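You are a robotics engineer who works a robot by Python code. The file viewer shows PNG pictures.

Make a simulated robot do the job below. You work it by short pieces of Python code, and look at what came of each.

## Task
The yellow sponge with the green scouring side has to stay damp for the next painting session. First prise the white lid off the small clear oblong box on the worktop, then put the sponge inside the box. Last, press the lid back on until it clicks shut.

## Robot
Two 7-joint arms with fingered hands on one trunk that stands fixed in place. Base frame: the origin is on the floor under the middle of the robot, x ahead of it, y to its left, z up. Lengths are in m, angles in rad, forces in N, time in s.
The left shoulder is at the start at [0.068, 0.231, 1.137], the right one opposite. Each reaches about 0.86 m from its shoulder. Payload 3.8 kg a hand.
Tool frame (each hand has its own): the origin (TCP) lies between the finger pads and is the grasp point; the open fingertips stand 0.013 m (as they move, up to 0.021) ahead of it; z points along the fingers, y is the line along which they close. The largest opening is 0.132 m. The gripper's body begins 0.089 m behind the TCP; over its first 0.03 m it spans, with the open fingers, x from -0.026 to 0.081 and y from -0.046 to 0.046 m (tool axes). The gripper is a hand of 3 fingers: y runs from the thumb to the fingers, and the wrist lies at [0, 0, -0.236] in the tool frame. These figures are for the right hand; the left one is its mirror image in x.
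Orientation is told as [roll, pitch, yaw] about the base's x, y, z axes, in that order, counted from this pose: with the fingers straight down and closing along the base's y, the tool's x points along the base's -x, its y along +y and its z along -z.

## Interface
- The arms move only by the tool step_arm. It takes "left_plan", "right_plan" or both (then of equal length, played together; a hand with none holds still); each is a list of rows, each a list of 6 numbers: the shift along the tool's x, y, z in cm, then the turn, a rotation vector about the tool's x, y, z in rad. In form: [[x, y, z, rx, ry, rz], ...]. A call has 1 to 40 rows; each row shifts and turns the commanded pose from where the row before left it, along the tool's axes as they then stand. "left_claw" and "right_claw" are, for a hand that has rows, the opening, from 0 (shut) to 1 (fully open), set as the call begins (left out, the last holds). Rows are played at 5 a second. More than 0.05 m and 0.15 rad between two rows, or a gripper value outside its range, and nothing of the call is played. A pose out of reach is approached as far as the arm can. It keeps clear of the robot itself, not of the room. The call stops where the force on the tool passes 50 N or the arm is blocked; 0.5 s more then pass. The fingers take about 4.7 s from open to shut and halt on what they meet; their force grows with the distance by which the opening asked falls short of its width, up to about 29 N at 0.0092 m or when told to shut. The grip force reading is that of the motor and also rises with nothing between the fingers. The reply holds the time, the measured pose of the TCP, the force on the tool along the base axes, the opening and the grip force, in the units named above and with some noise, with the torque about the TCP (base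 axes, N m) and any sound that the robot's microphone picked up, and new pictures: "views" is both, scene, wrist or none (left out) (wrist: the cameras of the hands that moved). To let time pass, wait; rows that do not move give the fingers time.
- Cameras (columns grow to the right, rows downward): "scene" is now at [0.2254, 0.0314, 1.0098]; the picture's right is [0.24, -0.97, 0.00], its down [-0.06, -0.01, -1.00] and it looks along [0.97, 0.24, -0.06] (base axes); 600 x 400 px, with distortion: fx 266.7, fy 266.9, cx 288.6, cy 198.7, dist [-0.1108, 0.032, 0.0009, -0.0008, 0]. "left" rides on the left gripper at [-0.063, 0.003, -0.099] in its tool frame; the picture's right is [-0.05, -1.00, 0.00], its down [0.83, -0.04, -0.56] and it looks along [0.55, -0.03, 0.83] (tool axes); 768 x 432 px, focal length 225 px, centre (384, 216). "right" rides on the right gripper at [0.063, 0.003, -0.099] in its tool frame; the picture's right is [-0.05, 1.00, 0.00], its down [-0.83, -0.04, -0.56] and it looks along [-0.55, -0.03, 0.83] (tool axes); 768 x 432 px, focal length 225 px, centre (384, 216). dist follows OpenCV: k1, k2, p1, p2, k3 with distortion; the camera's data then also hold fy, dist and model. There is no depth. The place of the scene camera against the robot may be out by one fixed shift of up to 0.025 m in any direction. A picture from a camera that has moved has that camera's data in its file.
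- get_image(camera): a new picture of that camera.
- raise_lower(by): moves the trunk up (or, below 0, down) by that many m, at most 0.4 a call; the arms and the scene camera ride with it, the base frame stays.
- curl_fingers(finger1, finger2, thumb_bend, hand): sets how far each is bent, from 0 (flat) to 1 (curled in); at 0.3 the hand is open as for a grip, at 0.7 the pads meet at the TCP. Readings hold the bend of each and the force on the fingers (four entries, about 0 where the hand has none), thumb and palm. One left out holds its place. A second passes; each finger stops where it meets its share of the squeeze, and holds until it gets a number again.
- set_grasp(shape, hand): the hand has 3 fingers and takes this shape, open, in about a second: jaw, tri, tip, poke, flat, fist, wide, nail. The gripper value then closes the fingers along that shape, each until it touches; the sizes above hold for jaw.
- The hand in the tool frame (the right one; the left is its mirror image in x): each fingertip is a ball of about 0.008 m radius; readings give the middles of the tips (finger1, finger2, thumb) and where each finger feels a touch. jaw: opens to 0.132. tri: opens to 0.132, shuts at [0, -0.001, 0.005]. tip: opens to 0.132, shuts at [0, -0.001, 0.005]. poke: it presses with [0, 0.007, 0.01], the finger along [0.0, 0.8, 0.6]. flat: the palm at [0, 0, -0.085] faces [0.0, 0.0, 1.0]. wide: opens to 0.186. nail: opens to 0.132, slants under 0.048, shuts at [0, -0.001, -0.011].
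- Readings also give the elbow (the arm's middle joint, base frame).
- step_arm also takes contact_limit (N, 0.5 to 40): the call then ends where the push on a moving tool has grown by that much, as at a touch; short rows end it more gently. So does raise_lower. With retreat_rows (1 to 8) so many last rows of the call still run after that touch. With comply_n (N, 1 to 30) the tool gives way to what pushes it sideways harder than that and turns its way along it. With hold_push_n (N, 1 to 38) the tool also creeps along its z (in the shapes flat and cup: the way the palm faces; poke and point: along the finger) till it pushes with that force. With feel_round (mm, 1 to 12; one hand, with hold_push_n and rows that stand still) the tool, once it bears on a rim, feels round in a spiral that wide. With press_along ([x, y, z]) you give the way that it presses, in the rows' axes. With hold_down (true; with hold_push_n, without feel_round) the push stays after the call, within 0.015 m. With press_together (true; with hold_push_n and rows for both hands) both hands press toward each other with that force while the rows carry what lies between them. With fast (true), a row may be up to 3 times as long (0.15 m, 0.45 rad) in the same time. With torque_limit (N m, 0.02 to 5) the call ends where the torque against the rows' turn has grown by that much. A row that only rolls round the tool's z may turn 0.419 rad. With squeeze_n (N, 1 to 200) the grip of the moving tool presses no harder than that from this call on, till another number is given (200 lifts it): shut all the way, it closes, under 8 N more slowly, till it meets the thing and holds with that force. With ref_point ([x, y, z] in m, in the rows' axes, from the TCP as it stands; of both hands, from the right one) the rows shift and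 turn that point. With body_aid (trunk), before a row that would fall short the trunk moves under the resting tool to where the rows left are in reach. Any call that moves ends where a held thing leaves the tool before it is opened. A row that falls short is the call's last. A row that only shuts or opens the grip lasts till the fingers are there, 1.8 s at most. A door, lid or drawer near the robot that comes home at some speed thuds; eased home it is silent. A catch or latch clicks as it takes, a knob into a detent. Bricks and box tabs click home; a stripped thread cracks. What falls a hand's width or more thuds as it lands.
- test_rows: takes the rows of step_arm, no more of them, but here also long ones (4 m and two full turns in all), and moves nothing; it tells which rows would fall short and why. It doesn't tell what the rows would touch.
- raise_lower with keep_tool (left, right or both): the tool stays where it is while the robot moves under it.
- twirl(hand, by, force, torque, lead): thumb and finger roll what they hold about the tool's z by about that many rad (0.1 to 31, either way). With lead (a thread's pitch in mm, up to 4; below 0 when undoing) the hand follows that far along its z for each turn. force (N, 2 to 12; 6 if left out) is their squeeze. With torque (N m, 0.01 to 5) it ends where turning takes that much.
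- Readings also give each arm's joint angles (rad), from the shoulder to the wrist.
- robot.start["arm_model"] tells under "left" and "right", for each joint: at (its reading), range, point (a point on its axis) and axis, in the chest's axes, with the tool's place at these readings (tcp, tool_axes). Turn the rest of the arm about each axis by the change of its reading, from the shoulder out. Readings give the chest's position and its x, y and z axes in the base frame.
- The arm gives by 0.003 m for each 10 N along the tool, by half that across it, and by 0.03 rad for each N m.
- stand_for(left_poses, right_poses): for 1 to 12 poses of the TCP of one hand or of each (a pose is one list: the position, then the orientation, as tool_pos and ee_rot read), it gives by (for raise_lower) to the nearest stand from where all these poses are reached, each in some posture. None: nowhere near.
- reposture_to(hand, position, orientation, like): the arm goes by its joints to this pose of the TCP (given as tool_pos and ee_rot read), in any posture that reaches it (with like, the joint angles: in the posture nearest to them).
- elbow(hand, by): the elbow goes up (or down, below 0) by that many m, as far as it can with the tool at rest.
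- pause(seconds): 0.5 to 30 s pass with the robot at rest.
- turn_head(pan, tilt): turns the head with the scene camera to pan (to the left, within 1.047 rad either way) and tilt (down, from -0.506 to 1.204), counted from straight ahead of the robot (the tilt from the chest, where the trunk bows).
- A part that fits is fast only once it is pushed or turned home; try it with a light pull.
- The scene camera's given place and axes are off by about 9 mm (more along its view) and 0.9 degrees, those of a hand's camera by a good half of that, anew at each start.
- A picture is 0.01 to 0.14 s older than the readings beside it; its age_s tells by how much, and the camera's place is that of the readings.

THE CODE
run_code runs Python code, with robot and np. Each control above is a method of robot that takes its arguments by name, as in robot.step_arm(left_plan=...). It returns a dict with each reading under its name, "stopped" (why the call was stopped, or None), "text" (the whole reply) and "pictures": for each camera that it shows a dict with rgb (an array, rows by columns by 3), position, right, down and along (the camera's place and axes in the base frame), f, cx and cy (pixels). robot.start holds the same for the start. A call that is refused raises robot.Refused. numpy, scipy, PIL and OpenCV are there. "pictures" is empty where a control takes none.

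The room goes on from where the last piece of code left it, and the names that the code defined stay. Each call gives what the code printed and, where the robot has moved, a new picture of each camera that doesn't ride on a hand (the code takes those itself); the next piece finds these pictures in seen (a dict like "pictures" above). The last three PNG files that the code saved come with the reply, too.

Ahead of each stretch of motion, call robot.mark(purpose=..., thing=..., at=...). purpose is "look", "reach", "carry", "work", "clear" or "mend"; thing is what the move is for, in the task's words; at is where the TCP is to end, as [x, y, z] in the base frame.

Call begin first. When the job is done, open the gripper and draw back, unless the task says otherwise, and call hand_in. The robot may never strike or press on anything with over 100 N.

Request:
begin()

```text
The code runs in /workdir/runs/start0.
clock: 0.0
left_tool_pos: [0.2634, 0.1525, 1.278]
left_ee_rot: [-0.002, 0.0, 0.0]
left_contact_force: [-0.6, 0.1, 0.0]
left_moment: [0.02, 0.01, -0.05]
left_gripper_width: 0.1318
left_finger_force: 0.0
left_shape: jaw
left_bend: [0.3, 0.3, 0.3]
left_finger forces: [0.0, 0.0, 0.1, 0.1, 0.0, 0.0]
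left_fingertips: [[-0.0124, 0.0741, 0.0049], [0.0113, 0.0737, 0.0051], [-0.0004, -0.0754, 0.0042]]
left_joint angles: [2.873, 1.258, -1.325, 1.799, -0.552, 2.011, -0.126]
left_elbow: [0.2135, 0.4092, 1.3669]
right_tool_pos: [0.3645, -0.0804, 1.198]
right_ee_rot: [0.002, 0.001, -0.001]
right_contact_force: [-0.2, -0.9, 0.1]
right_moment: [-0.01, 0.01, 0.03]
right_gripper_width: 0.1318
right_finger_force: 0.1
right_shape: jaw
right_bend: [0.3, 0.3, 0.3]
right_finger forces: [0.1, 0.0, 0.0, 0.1, 0.1, 0.0]
right_fingertips: [[0.0121, 0.074, 0.0046], [-0.012, 0.074, 0.0045], [0.0005, -0.0757, 0.0035]]
right_joint angles: [2.372, 0.96, -0.972, 1.735, 2.203, -2.011, -0.024]
right_elbow: [0.3321, -0.3422, 1.2908]
trunk travel left (down, up): [-0.409, 0.072]
chest position: [0.0298, -0.0011, 1.1111]
chest axes: [[0.9237, 0.0, -0.3831], [0.0, 1.0, 0.0], [0.3831, 0.0, 0.9237]]
head pan, tilt: [0.246, 0.059]
at 0 s; pictures: scene
```

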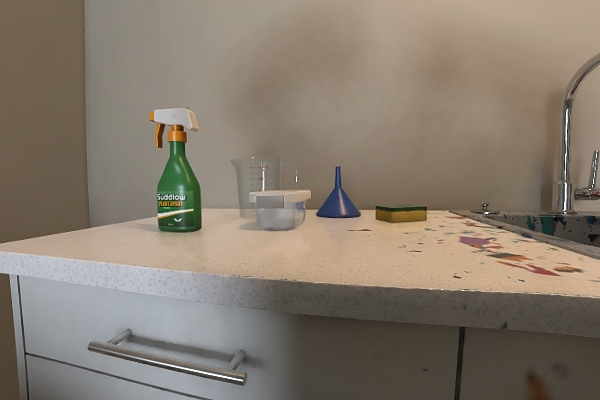

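```python
import pprint
from PIL import Image
print(robot.start.keys())
pprint.pprint({k:v for k,v in robot.start.items() if k not in('pictures','text')})
P={}
for c in ['scene','left','right']:
    r=robot.get_image(camera=c)
    p=r['pictures'][c]; P[c]=p
    print(c,{k:v for k,v in p.items() if k!='rgb'})
    Image.fromarray(p['rgb']).resize((p['rgb'].shape[1]*2,p['rgb'].shape[0]*2),Image.LANCZOS).save(c+'0.png')
```

```text
dict_keys(['stopped', 'text', 'clock', 'left_tool_pos', 'left_ee_rot', 'left_contact_force', 'left_moment', 'left_gripper_width', 'left_finger_force', 'left_shape', 'left_bend', 'left_finger forces', 'left_fingertips', 'left_joint angles', 'left_elbow', 'right_tool_pos', 'right_ee_rot', 'right_contact_force', 'right_moment', 'right_gripper_width', 'right_finger_force', 'right_shape', 'right_bend', 'right_finger forces', 'right_fingertips', 'right_joint angles', 'right_elbow', 'trunk travel left (down, up)', 'chest position', 'chest axes', 'head pan, tilt', 'pictures', 'arm_model'])
{'arm_model': {'left': {'at': [2.87334,
                               1.25856,
                               -1.3254,
                               1.79874,
                               -0.55187,
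                               2.00992,
                               -0.12601],
                        'axis': [[0.0, -0.9553, -0.2955],
                                 [-0.9643, -0.0783, 0.2532],
                                 [-0.1523, -0.6181, -0.7713],
                                 [0.988, -0.1141, -0.1036],
                                 [0.0578, 0.8974, -0.4375],
                                 [0.9163, 0.1263, 0.38],
                                 [-0.3832, 0.0012, 0.9237]],
                        'point': [[0.02, 0.1739, 0.0],
                                  [0.0254, 0.2311, 0.0383],
                                  [0.0401, 0.2908, 0.1129],
                                  [0.0738, 0.4073, 0.3055],
                                  [0.0725, 0.3345, 0.3736],
                                  [0.0608, 0.1529, 0.4621],
                                  [0.0819, 0.1528, 0.4113]],
                        'range': [[-1.15192, 2.96706],
                                  [-0.40143, 2.56563],
                                  [-2.56563, 2.56563],
                                  [0.03491, 2.51327],
                                  [-2.86234, 2.86234],
                                  [-2.00713, 2.00713],
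                                  [-3.00197, 3.00197]],
                        'slides': [False,
                                   False,
                                   False,
                                   False,
                                   False,
                                   False,
                                   False],
                        'tcp': [0.1514, 0.1526, 0.2438],
                        'tool_axes': [[-0.9237, -0.0005, -0.3832],
                                      [0.0, 1.0, -0.0013],
                                      [0.3832, -0.0012, -0.9237]]},
               'right': {'at': [2.37138,
                                0.95923,
                                -0.9725,
                                1.73486,
                                2.20208,
                                -2.0101,
                                -0.02496],
                         'axis': [[0.0, -0.9553, 0.2955],
                                  [0.7177, -0.2058, -0.6652],
                                  [0.5504, -0.4175, 0.723],
                                  [-0.8333, -0.3285, 0.4447],
                                  [-0.141, 0.9041, 0.4035],
                                  [0.9233, -0.0269, 0.3831],
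                                  [0.3832, 0.0016, -0.9236]],
                         'point': [[0.02, -0.1739, 0.0],
                                   [0.0342, -0.2326, 0.0335],
                                   [0.0874, -0.2729, 0.1034],
                                   [0.2101, -0.3421, 0.2822],
                                   [0.2125, -0.2641, 0.3443],
                                   [0.184, -0.0811, 0.4259],
                                   [0.2051, -0.081, 0.3751]],
                         'range': [[-1.15192, 2.96706],
                                   [-0.40143, 2.56563],
                                   [-2.56563, 2.56563],
                                   [0.03491, 2.51327],
                                   [-2.86234, 2.86234],
                                   [-2.00713, 2.00713],
                                   [-3.00197, 3.00197]],
                         'slides': [False,
                                    False,
                                    False,
                                    False,
                                    False,
                                    False,
                                    False],
                         'tcp': [0.2746, -0.0807, 0.2076],
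                         'tool_axes': [[-0.9236, 0.0019, -0.3832],
                                       [0.0011, 1.0, 0.0022],
                                       [0.3832, 0.0016, -0.9236]]}},
 'chest axes': [[0.9237, 0.0, -0.3831], [0.0, 1.0, 0.0], [0.3831, 0.0, 0.9237]],
 'chest position': [0.0298, -0.0011, 1.1111],
 'clock': 0.0,
 'head pan, tilt': [0.246, 0.059],
 'left_bend': [0.3, 0.3, 0.3],
 'left_contact_force': [-0.6, 0.1, 0.0],
 'left_ee_rot': [-0.002, 0.0, 0.0],
 'left_elbow': [0.2135, 0.4092, 1.3669],
 'left_finger forces': [0.0, 0.0, 0.1, 0.1, 0.0, 0.0],
 'left_finger_force': 0.0,
 'left_fingertips': [[-0.0124, 0.0741, 0.0049],
                     [0.0113, 0.0737, 0.0051],
                     [-0.0004, -0.0754, 0.0042]],
 'left_gripper_width': 0.1318,
 'left_joint angles': [2.873, 1.258, -1.325, 1.799, -0.552, 2.011, -0.126],
 'left_moment': [0.02, 0.01, -0.05],
 'left_shape': 'jaw',
 'left_tool_pos': [0.2634, 0.1525, 1.278],
 'right_bend': [0.3, 0.3, 0.3],
 'right_contact_force': [-0.2, -0.9, 0.1],
 'right_ee_rot': [0.002, 0.001, -0.001],
 'right_elbow': [0.3321, -0.3422, 1.2908],
 'right_finger forces': [0.1, 0.0, 0.0, 0.1, 0.1, 0.0],
 'right_finger_force': 0.1,
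 'right_fingertips': [[0.0121, 0.074, 0.0046],
                      [-0.012, 0.074, 0.0045],
                      [0.0005, -0.0757, 0.0035]],
 'right_gripper_width': 0.1318,
 'right_joint angles': [2.372, 0.96, -0.972, 1.735, 2.203, -2.011, -0.024],
 'right_moment': [-0.01, 0.01, 0.03],
 'right_shape': 'jaw',
 'right_tool_pos': [0.3645, -0.0804, 1.198],
 'stopped': None,
 'trunk travel left (down, up)': [-0.409, 0.072]}
scene {'position': array([0.2254, 0.0314, 1.0098]), 'right': array([ 0.2431, -0.97  ,  0.    ]), 'down': array([-0.0574, -0.0144, -0.9982]), 'along': array([ 0.9683,  0.2427, -0.0592]), 'f': 266.7, 'cx': 288.6, 'cy': 198.7, 'fy': 266.9, 'dist': array([-0.1108,  0.032 ,  0.0009, -0.0008,  0.    ]), 'model': 'radial', 'age_s': 0.074}
left {'position': array([0.3259, 0.1567, 1.377 ]), 'right': array([ 0.0523, -0.9986,  0.0012]), 'down': array([-0.8297, -0.0428,  0.5564]), 'along': array([-0.5556, -0.03  , -0.8309]), 'f': 225.4, 'cx': 384.0, 'cy': 216.0, 'age_s': 0.07}
right {'position': array([ 0.3013, -0.0777,  1.297 ]), 'right': array([0.0522, 0.9986, 0.0021]), 'down': array([ 0.8299, -0.0447,  0.556 ]), 'along': array([ 0.5553, -0.0272, -0.8312]), 'f': 225.4, 'cx': 384.0, 'cy': 216.0, 'age_s': 0.091}
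at 0 s; pictures: scene0.png, left0.png, right0.png
```

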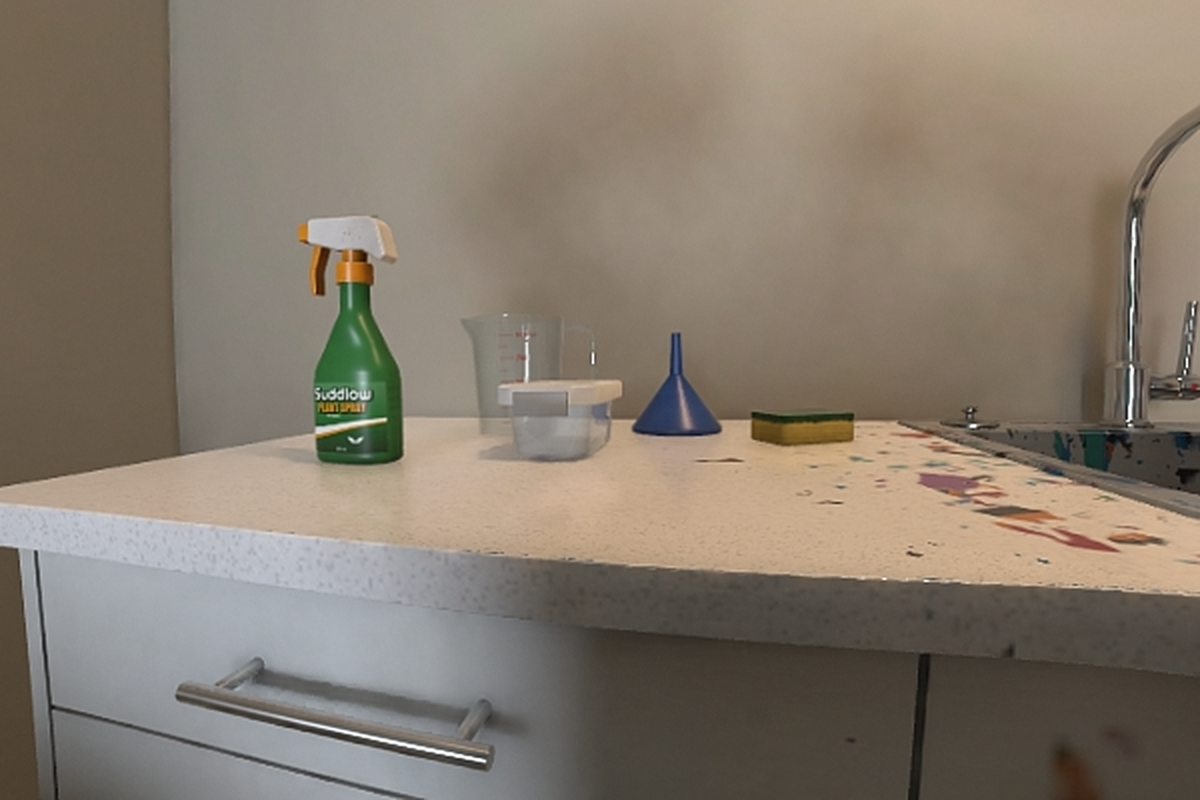

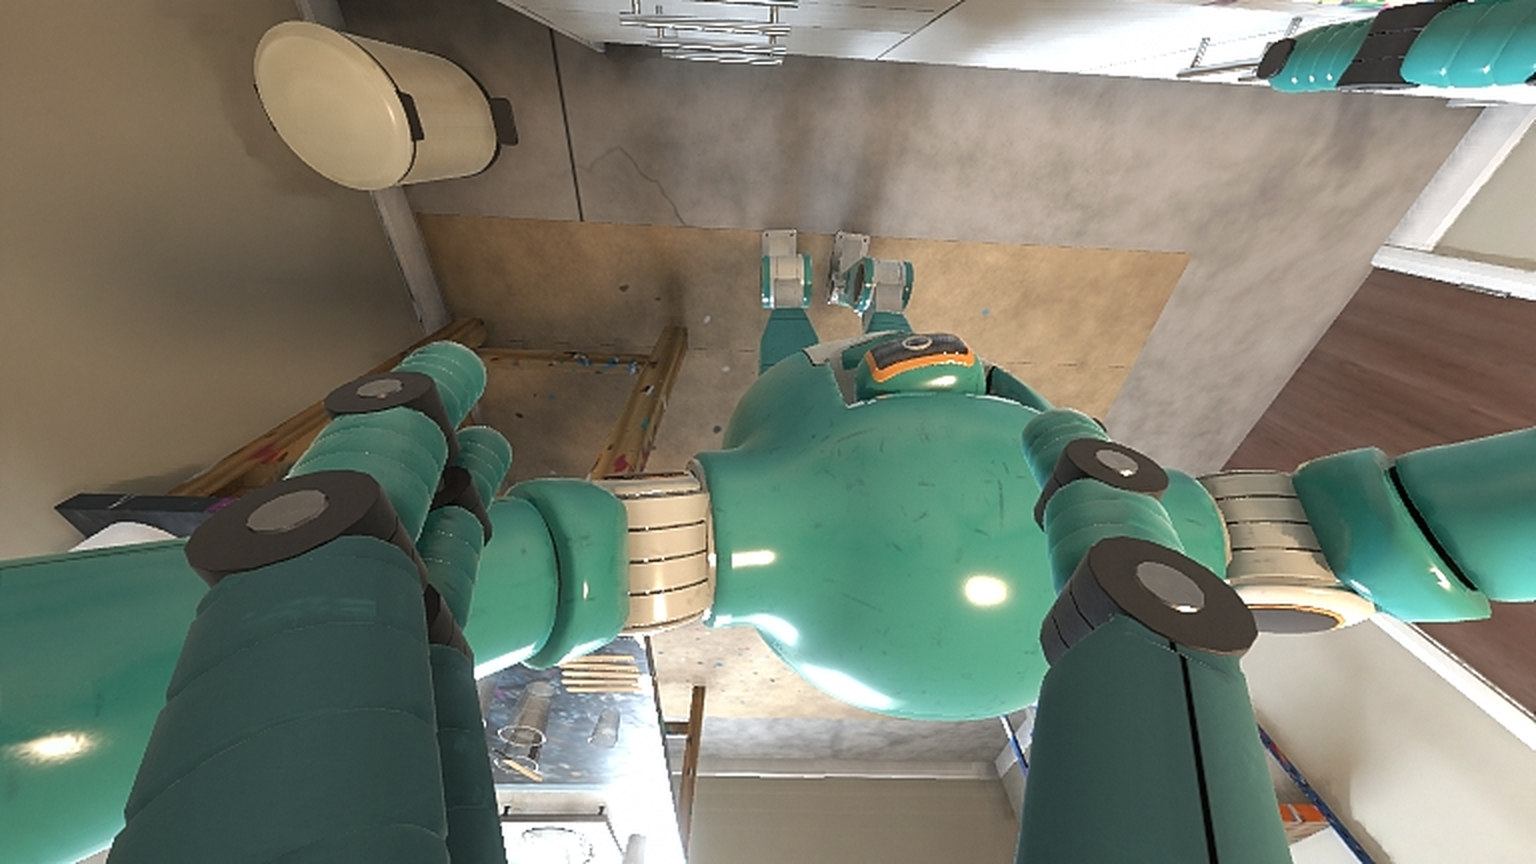

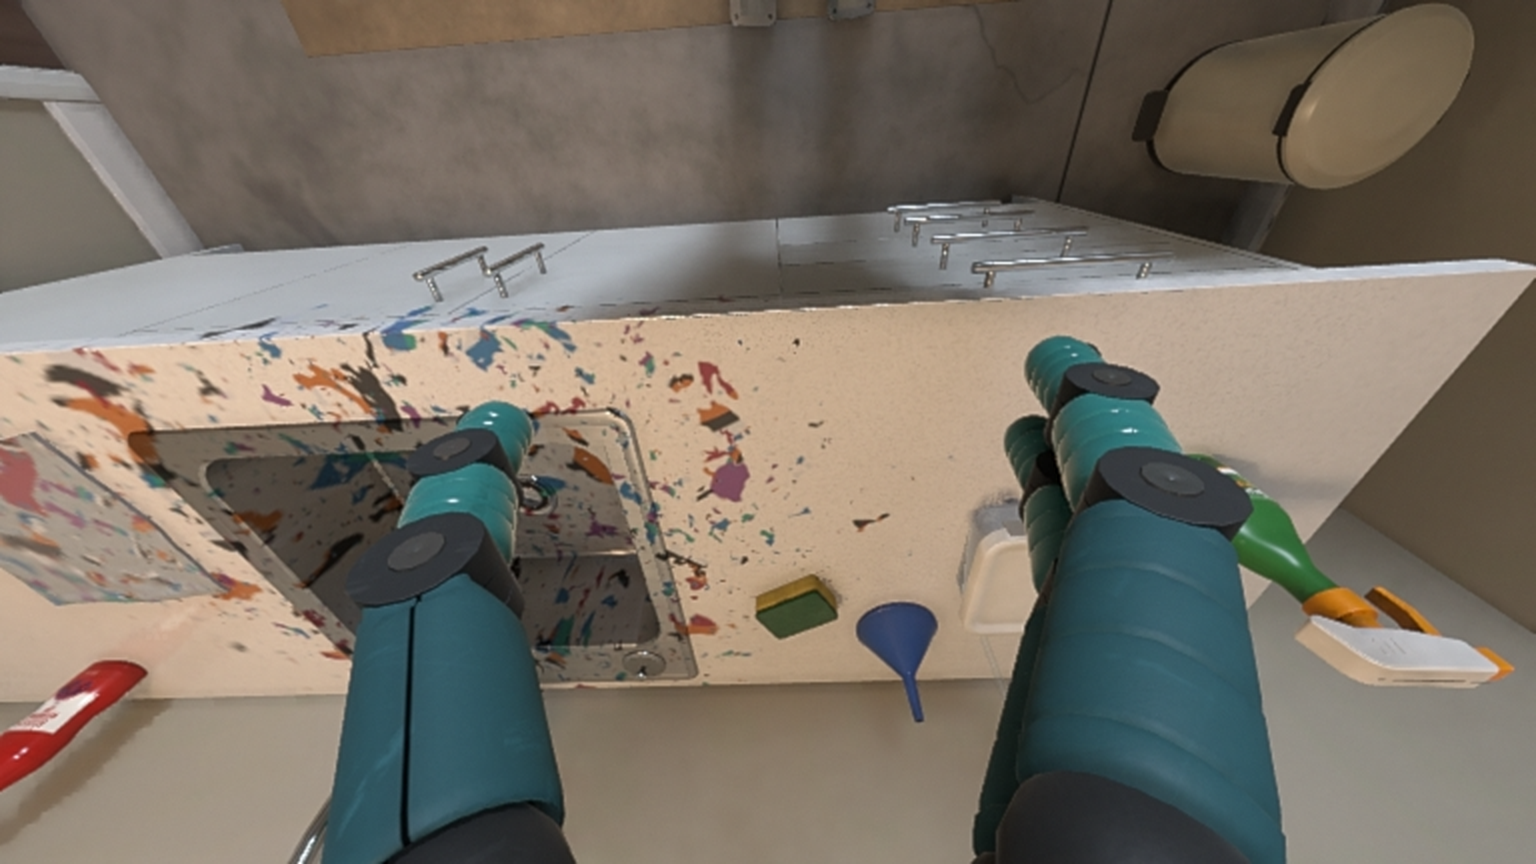

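```python
import cv2
from scipy.spatial.transform import Rotation as Rot
np.set_printoptions(precision=4,suppress=True)
def ray(p,u,v):
    if 'dist' in p:
        K=np.array([[p['f'],0,p['cx']],[0,p['fy'],p['cy']],[0,0,1.]])
        x,y=cv2.undistortPointsIter(np.array([[[u,v]]],float),K,np.array(p['dist']),None,None,(3,100,1e-9))[0,0] if hasattr(cv2,'undistortPointsIter') else cv2.undistortPoints(np.array([[[u,v]]],float),K,np.array(p['dist']))[0,0]
    else:
        x=(u-p['cx'])/p['f']; y=(v-p['cy'])/p['f']
    d=p['along']+x*p['right']+y*p['down']
    return np.array(p['position']),d/np.linalg.norm(d)
def proj(p,X):
    X=np.atleast_2d(X)-p['position']
    c=np.stack([X@p['right'],X@p['down'],X@p['along']],1)
    if 'dist' in p:
        K=np.array([[p['f'],0,p['cx']],[0,p['fy'],p['cy']],[0,0,1.]])
        return cv2.projectPoints(c,np.zeros(3),np.zeros(3),K,np.array(p['dist']))[0][:,0]
    return c[:,:2]/c[:,2:]*p['f']+[p['cx'],p['cy']]
def onz(p,u,v,z):
    o,d=ray(p,u,v); return o+d*(z-o[2])/d[2]
def tri(*obs):
    A=np.zeros((3,3));b=np.zeros(3);rs=[]
    for p,u,v in obs:
        o,d=ray(p,u,v);M=np.eye(3)-np.outer(d,d);A+=M;b+=M@o;rs.append((o,M))
    X=np.linalg.solve(A,b)
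    return X,[round(float(np.linalg.norm(M@(X-o))),4) for o,M in rs]
def crop(p,x0,y0,x1,y1,s,name,grid=10,pts=None):
    rgb=p['rgb'] if isinstance(p,dict) else p
    im=cv2.resize(np.ascontiguousarray(rgb[y0:y1,x0:x1]).astype(np.uint8),None,fx=s,fy=s,interpolation=cv2.INTER_CUBIC)
    if grid:
        for x in range((x0//grid+1)*grid,x1,grid):
            X=int((x-x0+.5)*s);cv2.line(im,(X,0),(X,8),(255,0,0),1);cv2.putText(im,str(x),(X-12,20),0,.4,(255,0,0),1)
        for y in range((y0//grid+1)*grid,y1,grid):
            Y=int((y-y0+.5)*s);cv2.line(im,(0,Y),(8,Y),(255,0,0),1);cv2.putText(im,str(y),(10,Y+4),0,.4,(255,0,0),1)
    if pts is not None:
        for u,v in pts: cv2.circle(im,(int((u-x0+.5)*s),int((v-y0+.5)*s)),2,(255,0,255),-1)
    Image.fromarray(im).save(name)
def avg(c,n=8):
    ps=[robot.get_image(camera=c)['pictures'][c] for _ in range(n)]
    p=dict(ps[-1]); p['rgb']=np.mean([q['rgb'].astype(float) for q in ps],0).round().astype(np.uint8)
    for k in ('position','right','down','along'): p[k]=np.mean([q[k] for q in ps],0)
    return p
S0=avg('scene');R0=avg('right')
crop(S0,220,145,330,245,10,'a.png')
crop(R0,360,230,540,370,7,'b.png')
crop(S0,300,155,450,235,8,'c.png')
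```

```text
at 0 s; pictures: a.png, b.png, c.png
```

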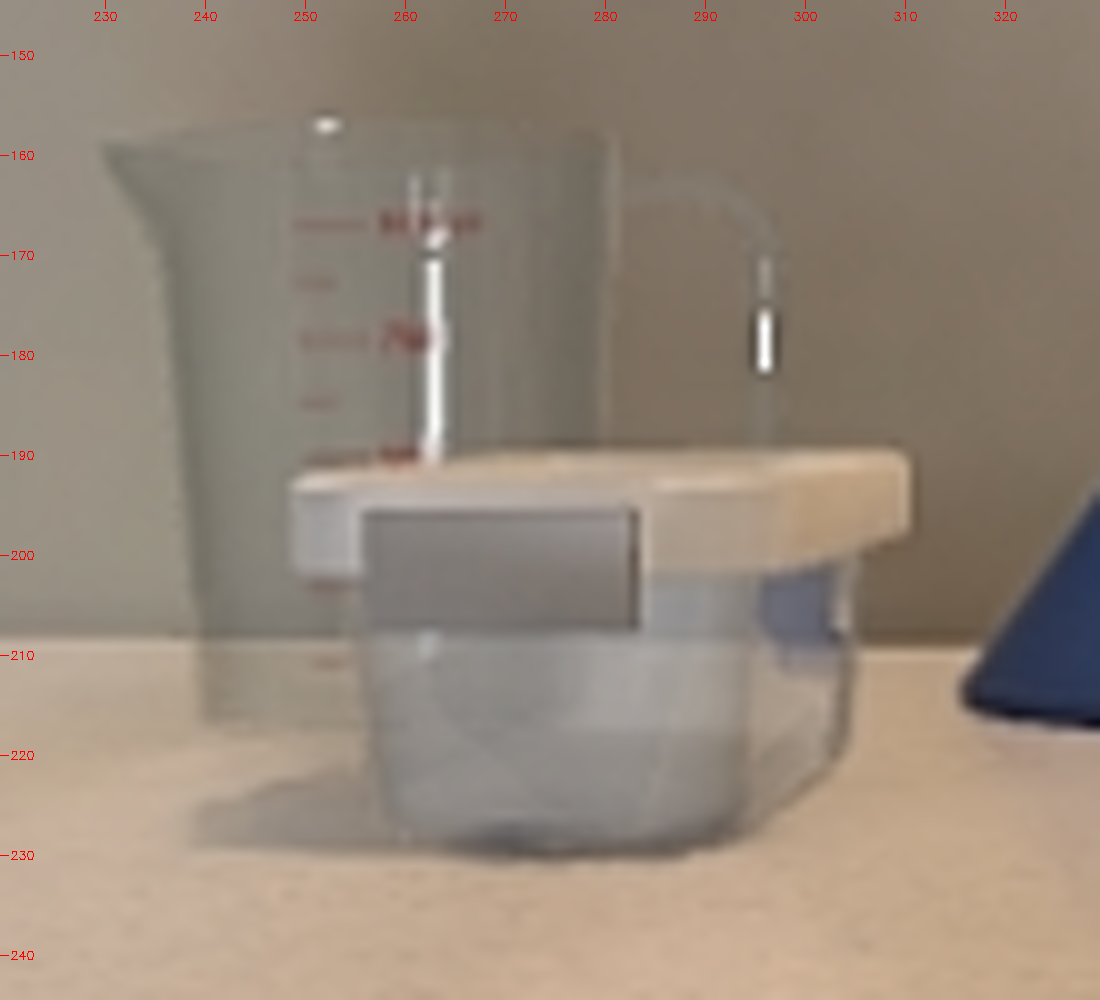

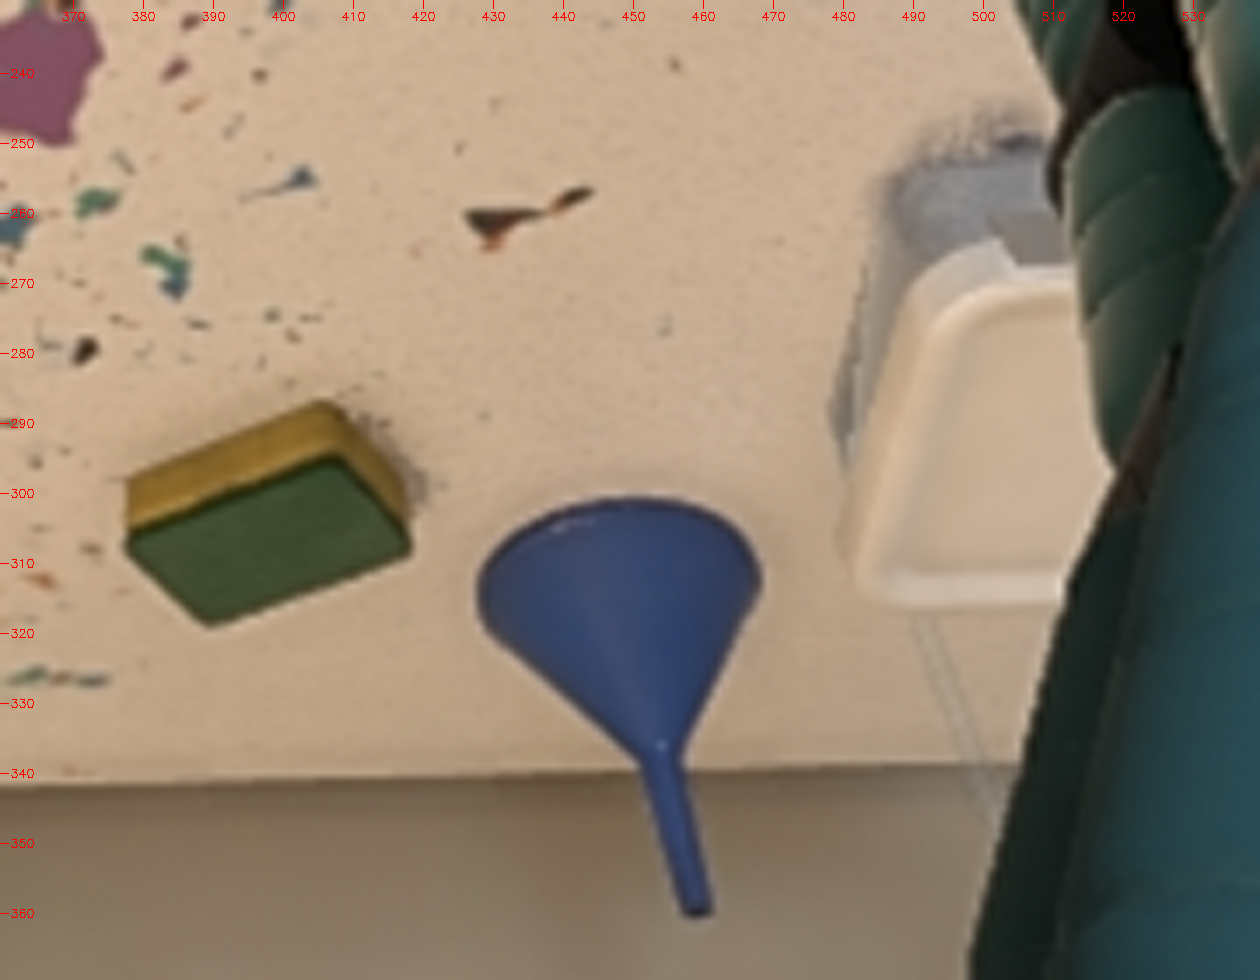

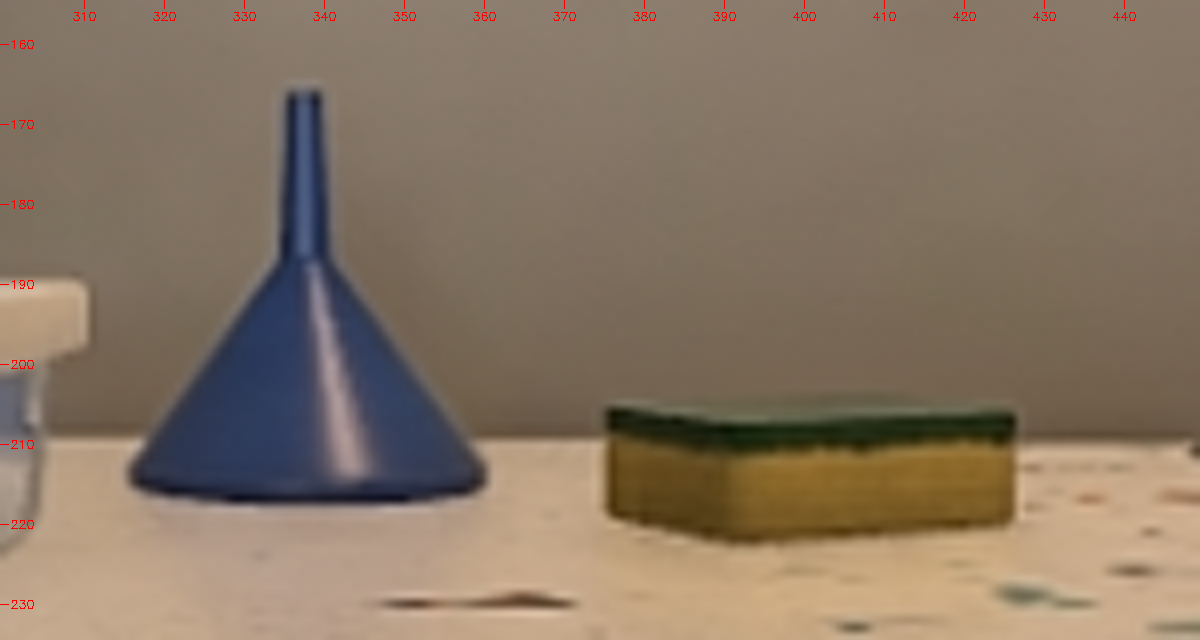

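```python
pairs={'funnel tip':((337.5,166),(459,359.5)),'sp near top':((391,207.3),(408,294.5)),'sp near bot':((391,222.3),(405.5,286.7)),
'sp right top':((426.3,206),(377.5,307.5)),'sp right bot':((426.3,219.7),(377.7,298.3)),'sp left top':((375.5,205.3),(418.5,308.3)),
'splat':((365,229.6),(430,261.5)),'splat2':((350,230),(442,257.3)),'tab TR':((283.3,195.5),(504.5,267.7)),'tab BR':((283.3,207.5),(500.5,260.3)),
'lid far R':((310.3,190),(483,313))}
for k,(a,b) in pairs.items(): print(k,*tri((S0,*a),(R0,*b)))
crop(S0,380,210,600,310,6,'a.png')
crop(R0,320,140,480,290,7,'b.png')
crop(S0,130,95,220,245,7,'c.png')
```

```text
funnel tip [0.8761 0.07   1.0493] [0.0034, 0.0034]
sp near top [ 0.7487 -0.0402  0.9632] [0.0043, 0.0043]
sp near bot [ 0.7585 -0.0429  0.9333] [0.005, 0.005]
sp right top [ 0.7944 -0.1149  0.9635] [0.004, 0.004]
sp right bot [ 0.7962 -0.1157  0.9357] [0.0035, 0.0035]
sp left top [ 0.8044 -0.0148  0.9622] [0.0034, 0.0034]
splat [0.6752 0.0108 0.932 ] [0.0033, 0.0033]
splat2 [0.6624 0.0358 0.9329] [0.0026, 0.0026]
tab TR [0.6412 0.1425 0.9887] [0.002, 0.002]
tab BR [0.6404 0.1426 0.9694] [0.0018, 0.0018]
lid far R [0.7797 0.1231 0.9948] [0.0002, 0.0002]
at 0 s; pictures: a.png, b.png, c.png
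```

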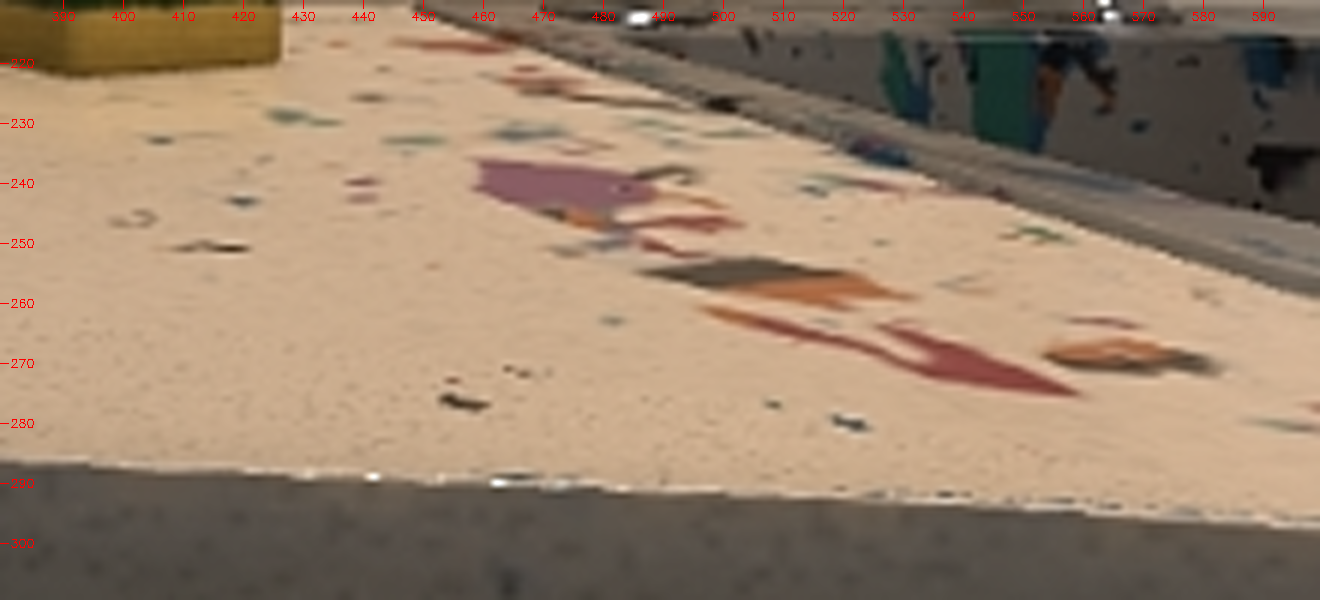

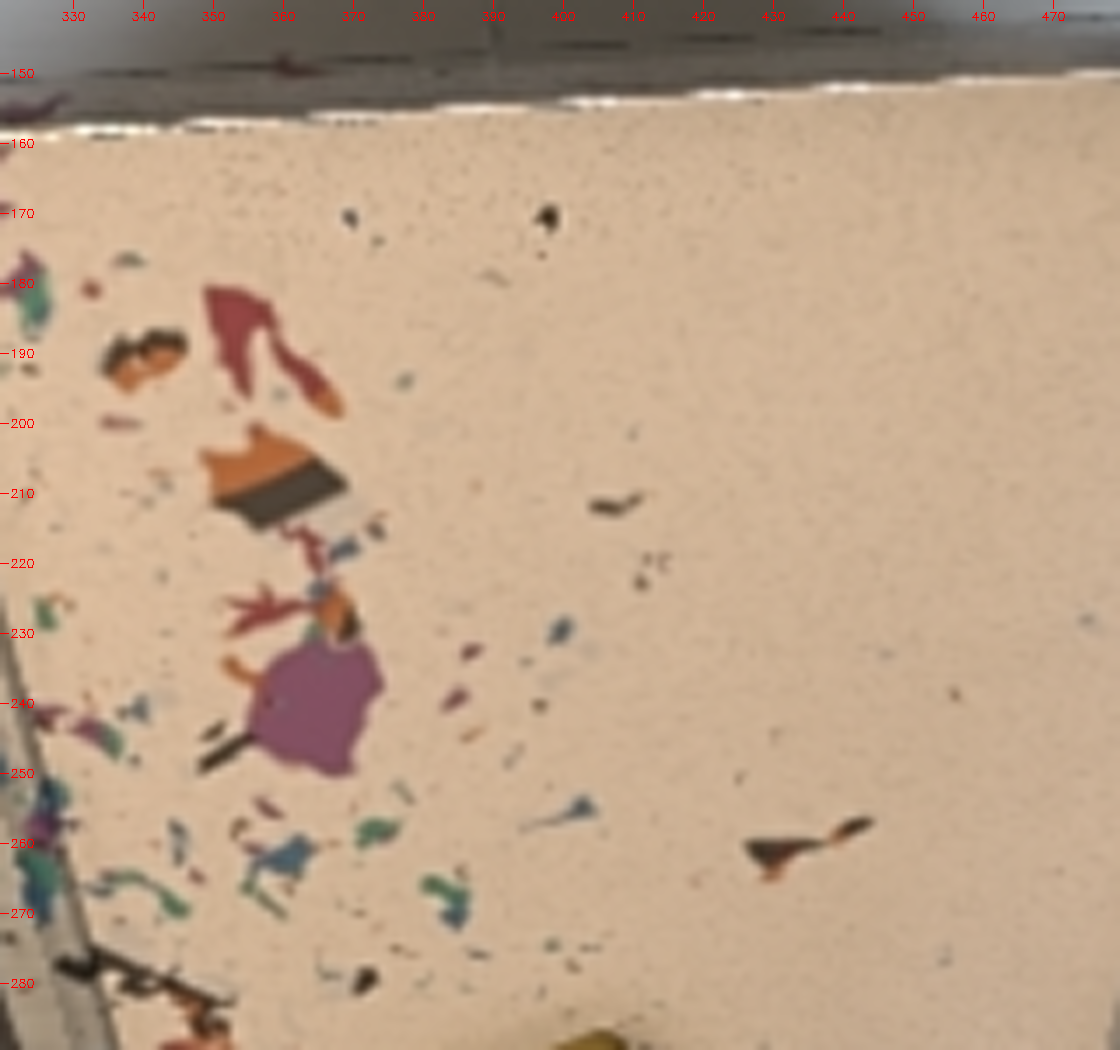

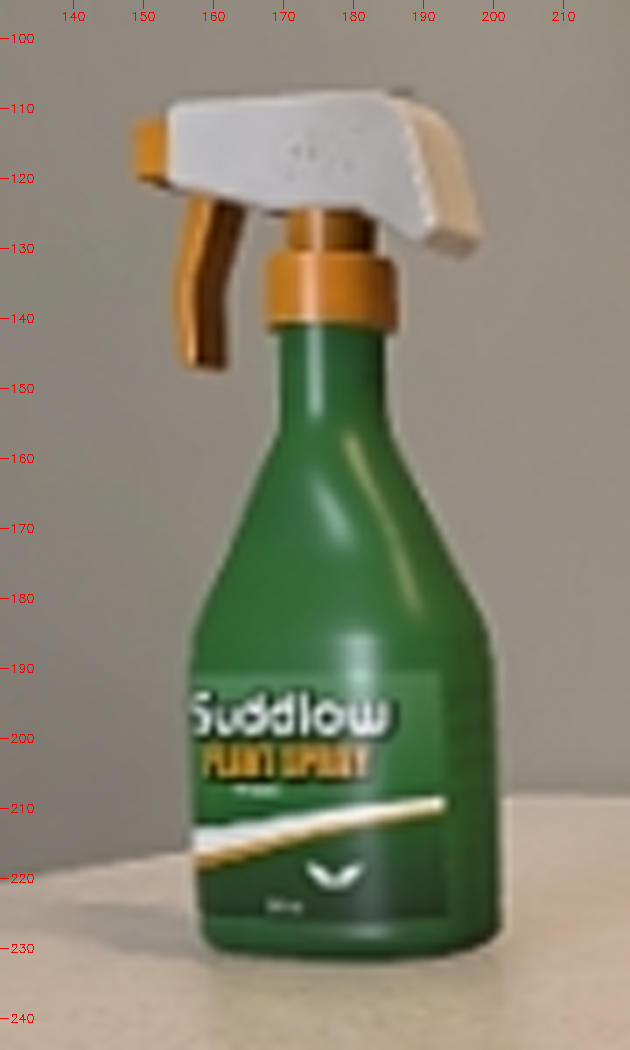

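```python
R00=np.diag([-1.,1,-1])
def rpy2R(r): return Rot.from_euler('xyz',r).as_matrix()@R00
def R2rpy(R): return Rot.from_matrix(R@R00.T).as_euler('xyz')
def frame(z,y):
    z=np.array(z,float);z/=np.linalg.norm(z);y=np.array(y,float);y-=z*(y@z);y/=np.linalg.norm(y)
    return np.stack([np.cross(y,z),y,z],1)
def pose(p,R): return [float(a) for a in list(p)+list(R2rpy(R))]
d=np.radians
def sf(**k):
    try:
        r=robot.stand_for(**k); return r['text']
    except Exception as e: return str(e)
for t in (0,10,20,30):
  for s in (1,-1):
    print('L lid',t,s,sf(left_poses=[pose([.71,.165,.99],frame([np.sin(d(t)),0,-np.cos(d(t))],[0,s,0]))]))
for t in (10,25):
    print('R box',t,sf(right_poses=[pose([.68,.165,.955],frame([np.cos(d(t)),0,-np.sin(d(t))],[0,-1,0]))]))
for t in (0,15,30,45):
  for s in (1,-1):
    print('R sponge len',t,s,sf(right_poses=[pose([.80,-.065,.955],frame([.86*np.sin(d(t)),.5*np.sin(d(t)),-np.cos(d(t))],[-.5*s,.86*s,0]))]))
for k,(a,b) in {'dot':((456.5,276.3),(397.8,170.6)),'dot2':((521,279.8),(369.5,170.7)),'blue':((419.8,243),(399.6,229.6)),'g':((481.5,262.8),(377.2,194)),'nozzle':((150,116),(750,332)),'collar':((177,136),(671,303))}.items(): print(k,*tri((S0,*a),(R0,*b)))
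print(onz(R0,400,154,.932),onz(R0,400,341,.932),onz(R0,760,135,.932))
print('jug',onz(S0,260,216,.932),'funnel',onz(R0,448,312,.932))
```

```text
L lid 0 1 by: None
L lid 0 -1 by: None
L lid 10 1 by: None
L lid 10 -1 by: None
L lid 20 1 by: 0.0
L lid 20 -1 by: 0.0
L lid 30 1 by: 0.0
L lid 30 -1 by: 0.0
R box 10 by: -0.2
R box 25 by: -0.1
R sponge len 0 1 by: None
R sponge len 0 -1 by: None
R sponge len 15 1 by: None
R sponge len 15 -1 by: None
R sponge len 30 1 by: None
R sponge len 30 -1 by: None
R sponge len 45 1 by: -0.1
R sponge len 45 -1 by: -0.1
dot [ 0.4545 -0.0569  0.9332] [0.0046, 0.0046]
dot2 [ 0.4526 -0.1055  0.9335] [0.0049, 0.0049]
blue [ 0.5813 -0.0557  0.9329] [0.0043, 0.0043]
g [ 0.4981 -0.0952  0.9334] [0.0049, 0.0049]
nozzle [0.6232 0.3928 1.1334] [0.0022, 0.0022]
collar [0.616  0.3287 1.0919] [0.0024, 0.0024]
[ 0.424  -0.0569  0.932 ] [ 1.013  -0.0645  0.932 ] [0.4236 0.5101 0.932 ]
jug [0.8143 0.2485 0.932 ] funnel [0.869  0.0682 0.932 ]
at 0 s; pictures: scene
```

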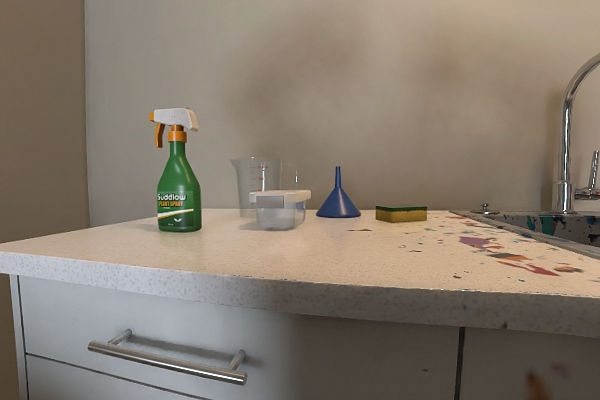

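```python
from scipy.optimize import least_squares
AM=robot.start['arm_model']
CH=[np.array(robot.start['chest position']),np.array(robot.start['chest axes']).T]
def fk(h,q,ch=None,allp=False):
    ch=ch or CH
    m=AM[h];R=np.eye(3);t=np.zeros(3);pts=[]
    for i in range(7):
        a=np.array(m['axis'][i]);a=a/np.linalg.norm(a);p=np.array(m['point'][i])
        pts.append(ch[0]+ch[1]@(R@p+t))
        th=q[i]-m['at'][i];K=np.array([[0,-a[2],a[1]],[a[2],0,-a[0]],[-a[1],a[0],0]])
        Ri=np.eye(3)+np.sin(th)*K+(1-np.cos(th))*K@K
        t=R@(p-Ri@p)+t;R=R@Ri
    P=ch[0]+ch[1]@(R@np.array(m['tcp'])+t);RR=ch[1]@R@np.array(m['tool_axes']).T
    return (P,RR,np.array(pts)) if allp else (P,RR)
for h in('left','right'): print(fk(h,robot.start[h+'_joint angles'],allp=True))
def ik(h,p,R,q0,ch=None,w=1e-3):
    rg=np.array(AM[h]['range']);q0=np.clip(q0,rg[:,0]+1e-3,rg[:,1]-1e-3)
    def f(q):
        P,RR=fk(h,q,ch);return np.r_[P-p,.2*Rot.from_matrix(RR@R.T).as_rotvec(),w*(q-q0)]
    s=least_squares(f,q0,bounds=(rg[:,0],rg[:,1]),max_nfev=60)
    return s.x,np.linalg.norm(s.fun[:6])
for t in (30,35,40,45,50,60):
    print('R sponge len',t,sf(right_poses=[pose([.80,-.065,.955],frame([.86*np.sin(d(t)),.5*np.sin(d(t)),-np.cos(d(t))],[.5,-.86,0]))]))
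for t in (40,50,60,70):
    print('R sponge wid',t,sf(right_poses=[pose([.79,-.05,.955],frame([.5*np.sin(d(t)),-.86*np.sin(d(t)),-np.cos(d(t))],[-.86,-.5,0]))]),sf(left_poses=[pose([.79,-.05,.955],frame([.5*np.sin(d(t)),-.86*np.sin(d(t)),-np.cos(d(t))],[.86,.5,0]))]))
for t in (30,40,50,60):
    print('R place',t,[sf(right_poses=[pose([.71,.165,1.0],frame([a*np.sin(d(t)),b*np.sin(d(t)),-np.cos(d(t))],[b,-a,0]))]) for a,b in((1,0),(0,1))])
for t in (12,15,18):print('L lid',t,sf(left_poses=[pose([.71,.165,.99],frame([np.sin(d(t)),0,-np.cos(d(t))],[0,1,0]))]))
```

```text
(array([0.263 , 0.1516, 1.2782]), array([[-1.    ,  0.0001, -0.    ],
       [ 0.0001,  1.    ,  0.0004],
       [ 0.    ,  0.0004, -1.    ]]), array([[0.0483, 0.1728, 1.1034],
       [0.0679, 0.23  , 1.1367],
       [0.1101, 0.2897, 1.2   ],
       [0.2151, 0.4061, 1.365 ],
       [0.24  , 0.3332, 1.4284],
       [0.263 , 0.1515, 1.5145],
       [0.263 , 0.1515, 1.4595]]))
(array([ 0.3627, -0.0821,  1.198 ]), array([[-0.9999,  0.0026,  0.0003],
       [ 0.0027,  1.    ,  0.0014],
       [-0.0003,  0.0014, -0.9999]]), array([[ 0.0483, -0.175 ,  1.1034],
       [ 0.0742, -0.2337,  1.129 ],
       [ 0.1501, -0.2741,  1.1732],
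       [ 0.3318, -0.3434,  1.2915],
       [ 0.3578, -0.2654,  1.348 ],
       [ 0.3626, -0.0825,  1.4344],
       [ 0.3627, -0.0824,  1.3794]]))
R sponge len 30 by: None
R sponge len 35 by: None
R sponge len 40 by: -0.1
R sponge len 45 by: -0.1
R sponge len 50 by: -0.1
R sponge len 60 by: -0.1
R sponge wid 40 by: None by: None
R sponge wid 50 by: None by: None
R sponge wid 60 by: None by: None
R sponge wid 70 by: None by: -0.2
R place 30 ['by: None', 'by: None']
R place 40 ['by: None', 'by: None']
R place 50 ['by: None', 'by: None']
R place 60 ['by: -0.1', 'by: None']
L lid 12 by: None
L lid 15 by: 0.0
L lid 18 by: 0.0
at 0 s; pictures: scene
```

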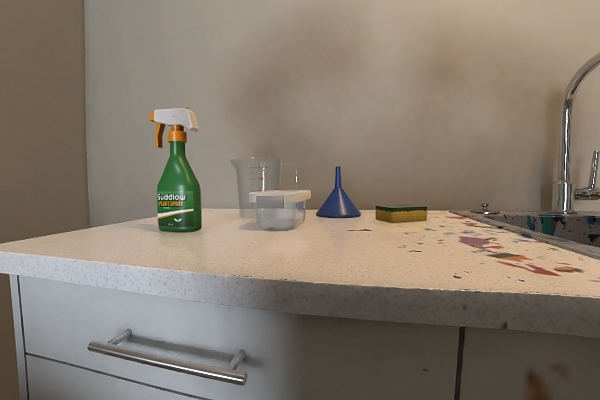

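```python
import time
t0=time.time()
Rf=frame([1,0,0],[0,-1,0])
for z in (1.3,1.2,1.1,1.0,0.9,0.8):
    out=[]
    for x in np.arange(.62,.76,.01):
        s=sf(right_poses=[pose([x+.236,-.23,z],Rf)]);out.append((round(float(x),2),s[4:]))
        if 'None' in s: break
    print(z,out,round(time.time()-t0,1))
    if time.time()-t0>60:break
best=0
for k in range(10):
    rg=np.array(AM['right']['range']);q,e=ik('right',np.array([1.0,-.23,1.1]),Rf,np.random.uniform(rg[:,0],rg[:,1]))
    print(q,fk('right',q,allp=True)[2][5])
```

```text
code6:8: UserWarning: Gimbal lock detected. Setting third angle to zero since it is not possible to uniquely determine all angles.
  s=sf(right_poses=[pose([x+.236,-.23,z],Rf)]);out.append((round(float(x),2),s[4:]))
1.3 [(0.62, '0.0'), (0.63, '0.0'), (0.64, '0.0'), (0.65, 'None')] 0.5
1.2 [(0.62, '0.0'), (0.63, '0.0'), (0.64, '0.0'), (0.65, '0.0'), (0.66, '0.0'), (0.67, 'None')] 1.2
1.1 [(0.62, '-0.1'), (0.63, '-0.1'), (0.64, '-0.1'), (0.65, '-0.1'), (0.66, '-0.1'), (0.67, '-0.1'), (0.68, '-0.1'), (0.69, 'None')] 2.2
1.0 [(0.62, '-0.2'), (0.63, '-0.2'), (0.64, '-0.2'), (0.65, '-0.2'), (0.66, '-0.2'), (0.67, '-0.2'), (0.68, '-0.2'), (0.69, '-0.2'), (0.7, '-0.2'), (0.71, '-0.3'), (0.72, 'None')] 3.5
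0.9 [(0.62, '-0.2'), (0.63, '-0.3'), (0.64, '-0.3'), (0.65, '-0.3'), (0.66, '-0.3'), (0.67, '-0.3'), (0.68, '-0.3'), (0.69, '-0.3'), (0.7, '-0.3'), (0.71, '-0.3'), (0.72, '-0.3'), (0.73, '-0.3'), (0.74, 'None')] 5.6
0.8 [(0.62, '-0.3'), (0.63, '-0.3'), (0.64, '-0.3'), (0.65, '-0.3'), (0.66, '-0.4'), (0.67, '-0.4'), (0.68, '-0.4'), (0.69, '-0.4'), (0.7, '-0.4'), (0.71, '-0.4'), (0.72, '-0.4'), (0.73, '-0.4'), (0.74, '-0.4'), (0.75, '-0.4'), (0.76, '-0.4')] 7.4
[ 1.8385  0.4139 -0.1646  0.1864 -0.142  -0.0859  2.1668] [ 0.6985 -0.2312  1.1037]
[ 1.8682  0.4613 -0.6823  0.1676 -2.8461  0.0736 -0.8944] [ 0.6986 -0.2372  1.1085]
[ 1.8787  0.3212  1.0272  0.1887  0.0929 -0.0814  0.7347] [ 0.6985 -0.231   1.1036]
[ 1.842   0.3906  0.1993  0.1703 -2.8381  0.0668 -1.7836] [ 0.6984 -0.2365  1.1024]
[ 1.8518  0.3479  0.595   0.1879 -0.0241 -0.0795  1.286 ] [ 0.6985 -0.2308  1.1036]
[ 1.9975  0.44   -2.5259  0.1719 -2.8623  0.1065  0.9499] [ 0.6985 -0.2258  1.1072]
[-1.1519  2.5656  1.4525  1.1995  2.8623  0.2443  0.6197] [ 0.5707 -0.3437  1.1368]
[ 1.8614  0.4623 -0.7747  0.1892 -0.1818 -0.0973  2.8155] [ 0.6985 -0.2311  1.1037]
[ 1.8977  0.4815 -1.1007  0.1717 -2.8535  0.0823 -0.472 ] [ 0.6987 -0.2349  1.1112]
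[ 1.9009  0.4851 -1.3353  0.185   2.862   0.1039  0.3267] [ 0.6985 -0.2317  1.1016]
at 0 s; pictures: scene
```

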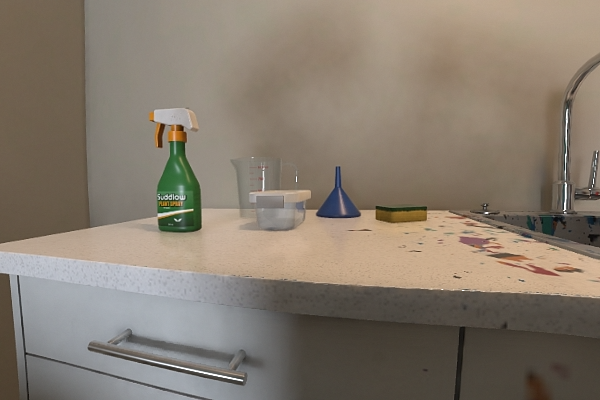

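```python
import warnings;warnings.filterwarnings('ignore')
ST=dict(robot.start)
CMD={h:(np.array(ST[h+'_tool_pos']),rpy2R(ST[h+'_ee_rot'])) for h in('left','right')}
def row(a,b):
    return [float(x) for x in np.r_[100*a[1].T@(np.array(b[0])-a[0]),Rot.from_matrix(a[1].T@b[1]).as_rotvec()]]
def interp(a,b,s):
    return (a[0]+(np.array(b[0])-a[0])*s,a[1]@Rot.from_rotvec(s*Rot.from_matrix(a[1].T@b[1]).as_rotvec()).as_matrix())
def path(a,wps,dl=.03,da=.12):
    out=[]
    for b in wps:
        b=(np.array(b[0],float),b[1])
        n=max(1,int(np.ceil(max(np.linalg.norm(b[0]-a[0])/dl,Rot.from_matrix(a[1].T@b[1]).magnitude()/da))))
        out+=[interp(a,b,(i+1)/n) for i in range(n)];a=b
    return out
def rows(a,ps):
    o=[]
    for b in ps:o.append(row(a,b));a=b
    return o
def test(h,wps,dl=.045,da=.145):
    return robot.test_rows(**{h+'_plan':rows(CMD[h],path(CMD[h],wps,dl,da))})['text']
def ori(yaw,pitch,s):
    # pitch: degrees below horizontal; s=+1: tool y to the left of the approach
    a,b=np.cos(d(yaw)),np.sin(d(yaw))
    return frame([a*np.cos(d(pitch)),b*np.cos(d(pitch)),-np.sin(d(pitch))],[-b*s,a*s,0])
for p in (90,80,70):
    print('L',p,test('left',[([.71,.165,.99],ori(0,p,1))]))
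for s in (1,-1):
  for p in (60,50,40):
    print('R sp',p,s,test('right',[([.8,-.065,.95],ori(30,p,s))]))
    print('R place',p,s,test('right',[([.71,.165,1.0],ori(0,p,s))]))
  for p in (20,30):print('R box',p,s,test('right',[([.68,.165,.955],ori(0,p,s))]))
```

```text
L 90 left hand would fall short: row 12 (row 12: the arm is stretched; short by 0.03 m and 0.0 rad; no clear posture reaches the last pose from here; it does with the tool turned by [0.367, -0.367, 0.0] rad about the base axes; with body_aid the robot looks for a place from which the rows are in reach)
left fingertips at the last pose, as now bent (base frame): [[0.722, 0.24, 0.985], [0.698, 0.24, 0.985], [0.71, 0.091, 0.986]]
L 80 every row is in reach
left fingertips at the last pose, as now bent (base frame): [[0.723, 0.24, 0.987], [0.699, 0.24, 0.983], [0.711, 0.091, 0.986]]
L 70 every row is in reach
left fingertips at the last pose, as now bent (base frame): [[0.723, 0.24, 0.99], [0.701, 0.24, 0.982], [0.712, 0.091, 0.986]]
R sp 60 1 right hand would fall short: row 12 (row 12: the arm is stretched; short by 0.01 m and 0.017 rad; the last pose is in reach with the trunk moved by -0.05 m; with body_aid the robot looks for a place from which the rows are in reach)
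right fingertips at the last pose, as now bent (base frame): [[0.755, -0.006, 0.94], [0.773, 0.005, 0.952], [0.838, -0.13, 0.947]]
R place 60 1 right hand would fall short: row 10, 11 (row 10: the arm is stretched; short by 0.008 m and 0.0 rad; no clear posture reaches the last pose from here; it does with the tool turned by [0.314, -0.367, 0.192] rad about the base axes; with body_aid the robot looks for a place from which the rows are in reach)
right fingertips at the last pose, as now bent (base frame): [[0.701, 0.238, 0.989], [0.722, 0.238, 1.001], [0.711, 0.089, 0.996]]
R sp 50 1 every row is in reach
right fingertips at the last pose, as now bent (base frame): [[0.757, -0.005, 0.939], [0.773, 0.005, 0.954], [0.839, -0.129, 0.947]]
R place 50 1 right hand would fall short: row 11 (row 11: the arm is stretched; short by 0.004 m and 0.0 rad; the last pose is in reach with the trunk moved by -0.05 m; with body_aid the robot looks for a place from which the rows are in reach)
right fingertips at the last pose, as now bent (base frame): [[0.703, 0.238, 0.988], [0.722, 0.238, 1.004], [0.712, 0.089, 0.997]]
R sp 40 1 every row is in reach
right fingertips at the last pose, as now bent (base frame): [[0.759, -0.004, 0.937], [0.772, 0.004, 0.956], [0.839, -0.129, 0.948]]
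R place 40 1 every row is in reach
right fingertips at the last pose, as now bent (base frame): [[0.705, 0.238, 0.987], [0.721, 0.238, 1.006], [0.712, 0.089, 0.997]]
R box 20 1 every row is in reach
right fingertips at the last pose, as now bent (base frame): [[0.68, 0.238, 0.942], [0.688, 0.238, 0.964], [0.683, 0.089, 0.953]]
R box 30 1 every row is in reach
right fingertips at the last pose, as now bent (base frame): [[0.678, 0.238, 0.942], [0.69, 0.238, 0.963], [0.683, 0.089, 0.953]]
R sp 60 -1 right hand would fall short: row 19 (row 19: the arm is stretched; short by 0.011 m and 0.052 rad; the last pose is in reach with the trunk moved by -0.05 m; with body_aid the robot looks for a place from which the rows are in reach)
right fingertips at the last pose, as now bent (base frame): [[0.847, -0.124, 0.952], [0.829, -0.134, 0.94], [0.763, 0.0, 0.947]]
R place 60 -1 right hand would fall short: row 21, 22 (row 21: the arm is stretched; short by 0.009 m and 0.052 rad; no clear posture reaches the last pose from here; it does with the tool turned by [0.314, -0.367, 0.192] rad about the base axes; with body_aid the robot looks for a place from which the rows are in reach)
right fingertips at the last pose, as now bent (base frame): [[0.722, 0.09, 1.001], [0.701, 0.09, 0.989], [0.711, 0.239, 0.996]]
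R sp 50 -1 every row is in reach
right fingertips at the last pose, as now bent (base frame): [[0.847, -0.123, 0.954], [0.831, -0.133, 0.939], [0.764, 0.001, 0.947]]
R place 50 -1 right hand would fall short: row 22 (row 22: the arm is stretched; short by 0.003 m and 0.017 rad; the last pose is in reach with the trunk moved by -0.05 m; with body_aid the robot looks for a place from which the rows are in reach)
right fingertips at the last pose, as now bent (base frame): [[0.722, 0.09, 1.004], [0.703, 0.09, 0.988], [0.712, 0.239, 0.997]]
R sp 40 -1 every row is in reach
right fingertips at the last pose, as now bent (base frame): [[0.846, -0.124, 0.956], [0.833, -0.132, 0.938], [0.764, 0.001, 0.947]]
R place 40 -1 every row is in reach
right fingertips at the last pose, as now bent (base frame): [[0.721, 0.09, 1.006], [0.705, 0.09, 0.987], [0.713, 0.239, 0.997]]
R box 20 -1 every row is in reach
right fingertips at the last pose, as now bent (base frame): [[0.688, 0.09, 0.964], [0.679, 0.091, 0.941], [0.683, 0.239, 0.953]]
R box 30 -1 every row is in reach
right fingertips at the last pose, as now bent (base frame): [[0.69, 0.09, 0.963], [0.678, 0.09, 0.942], [0.683, 0.239, 0.953]]
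at 0 s; pictures: scene
```

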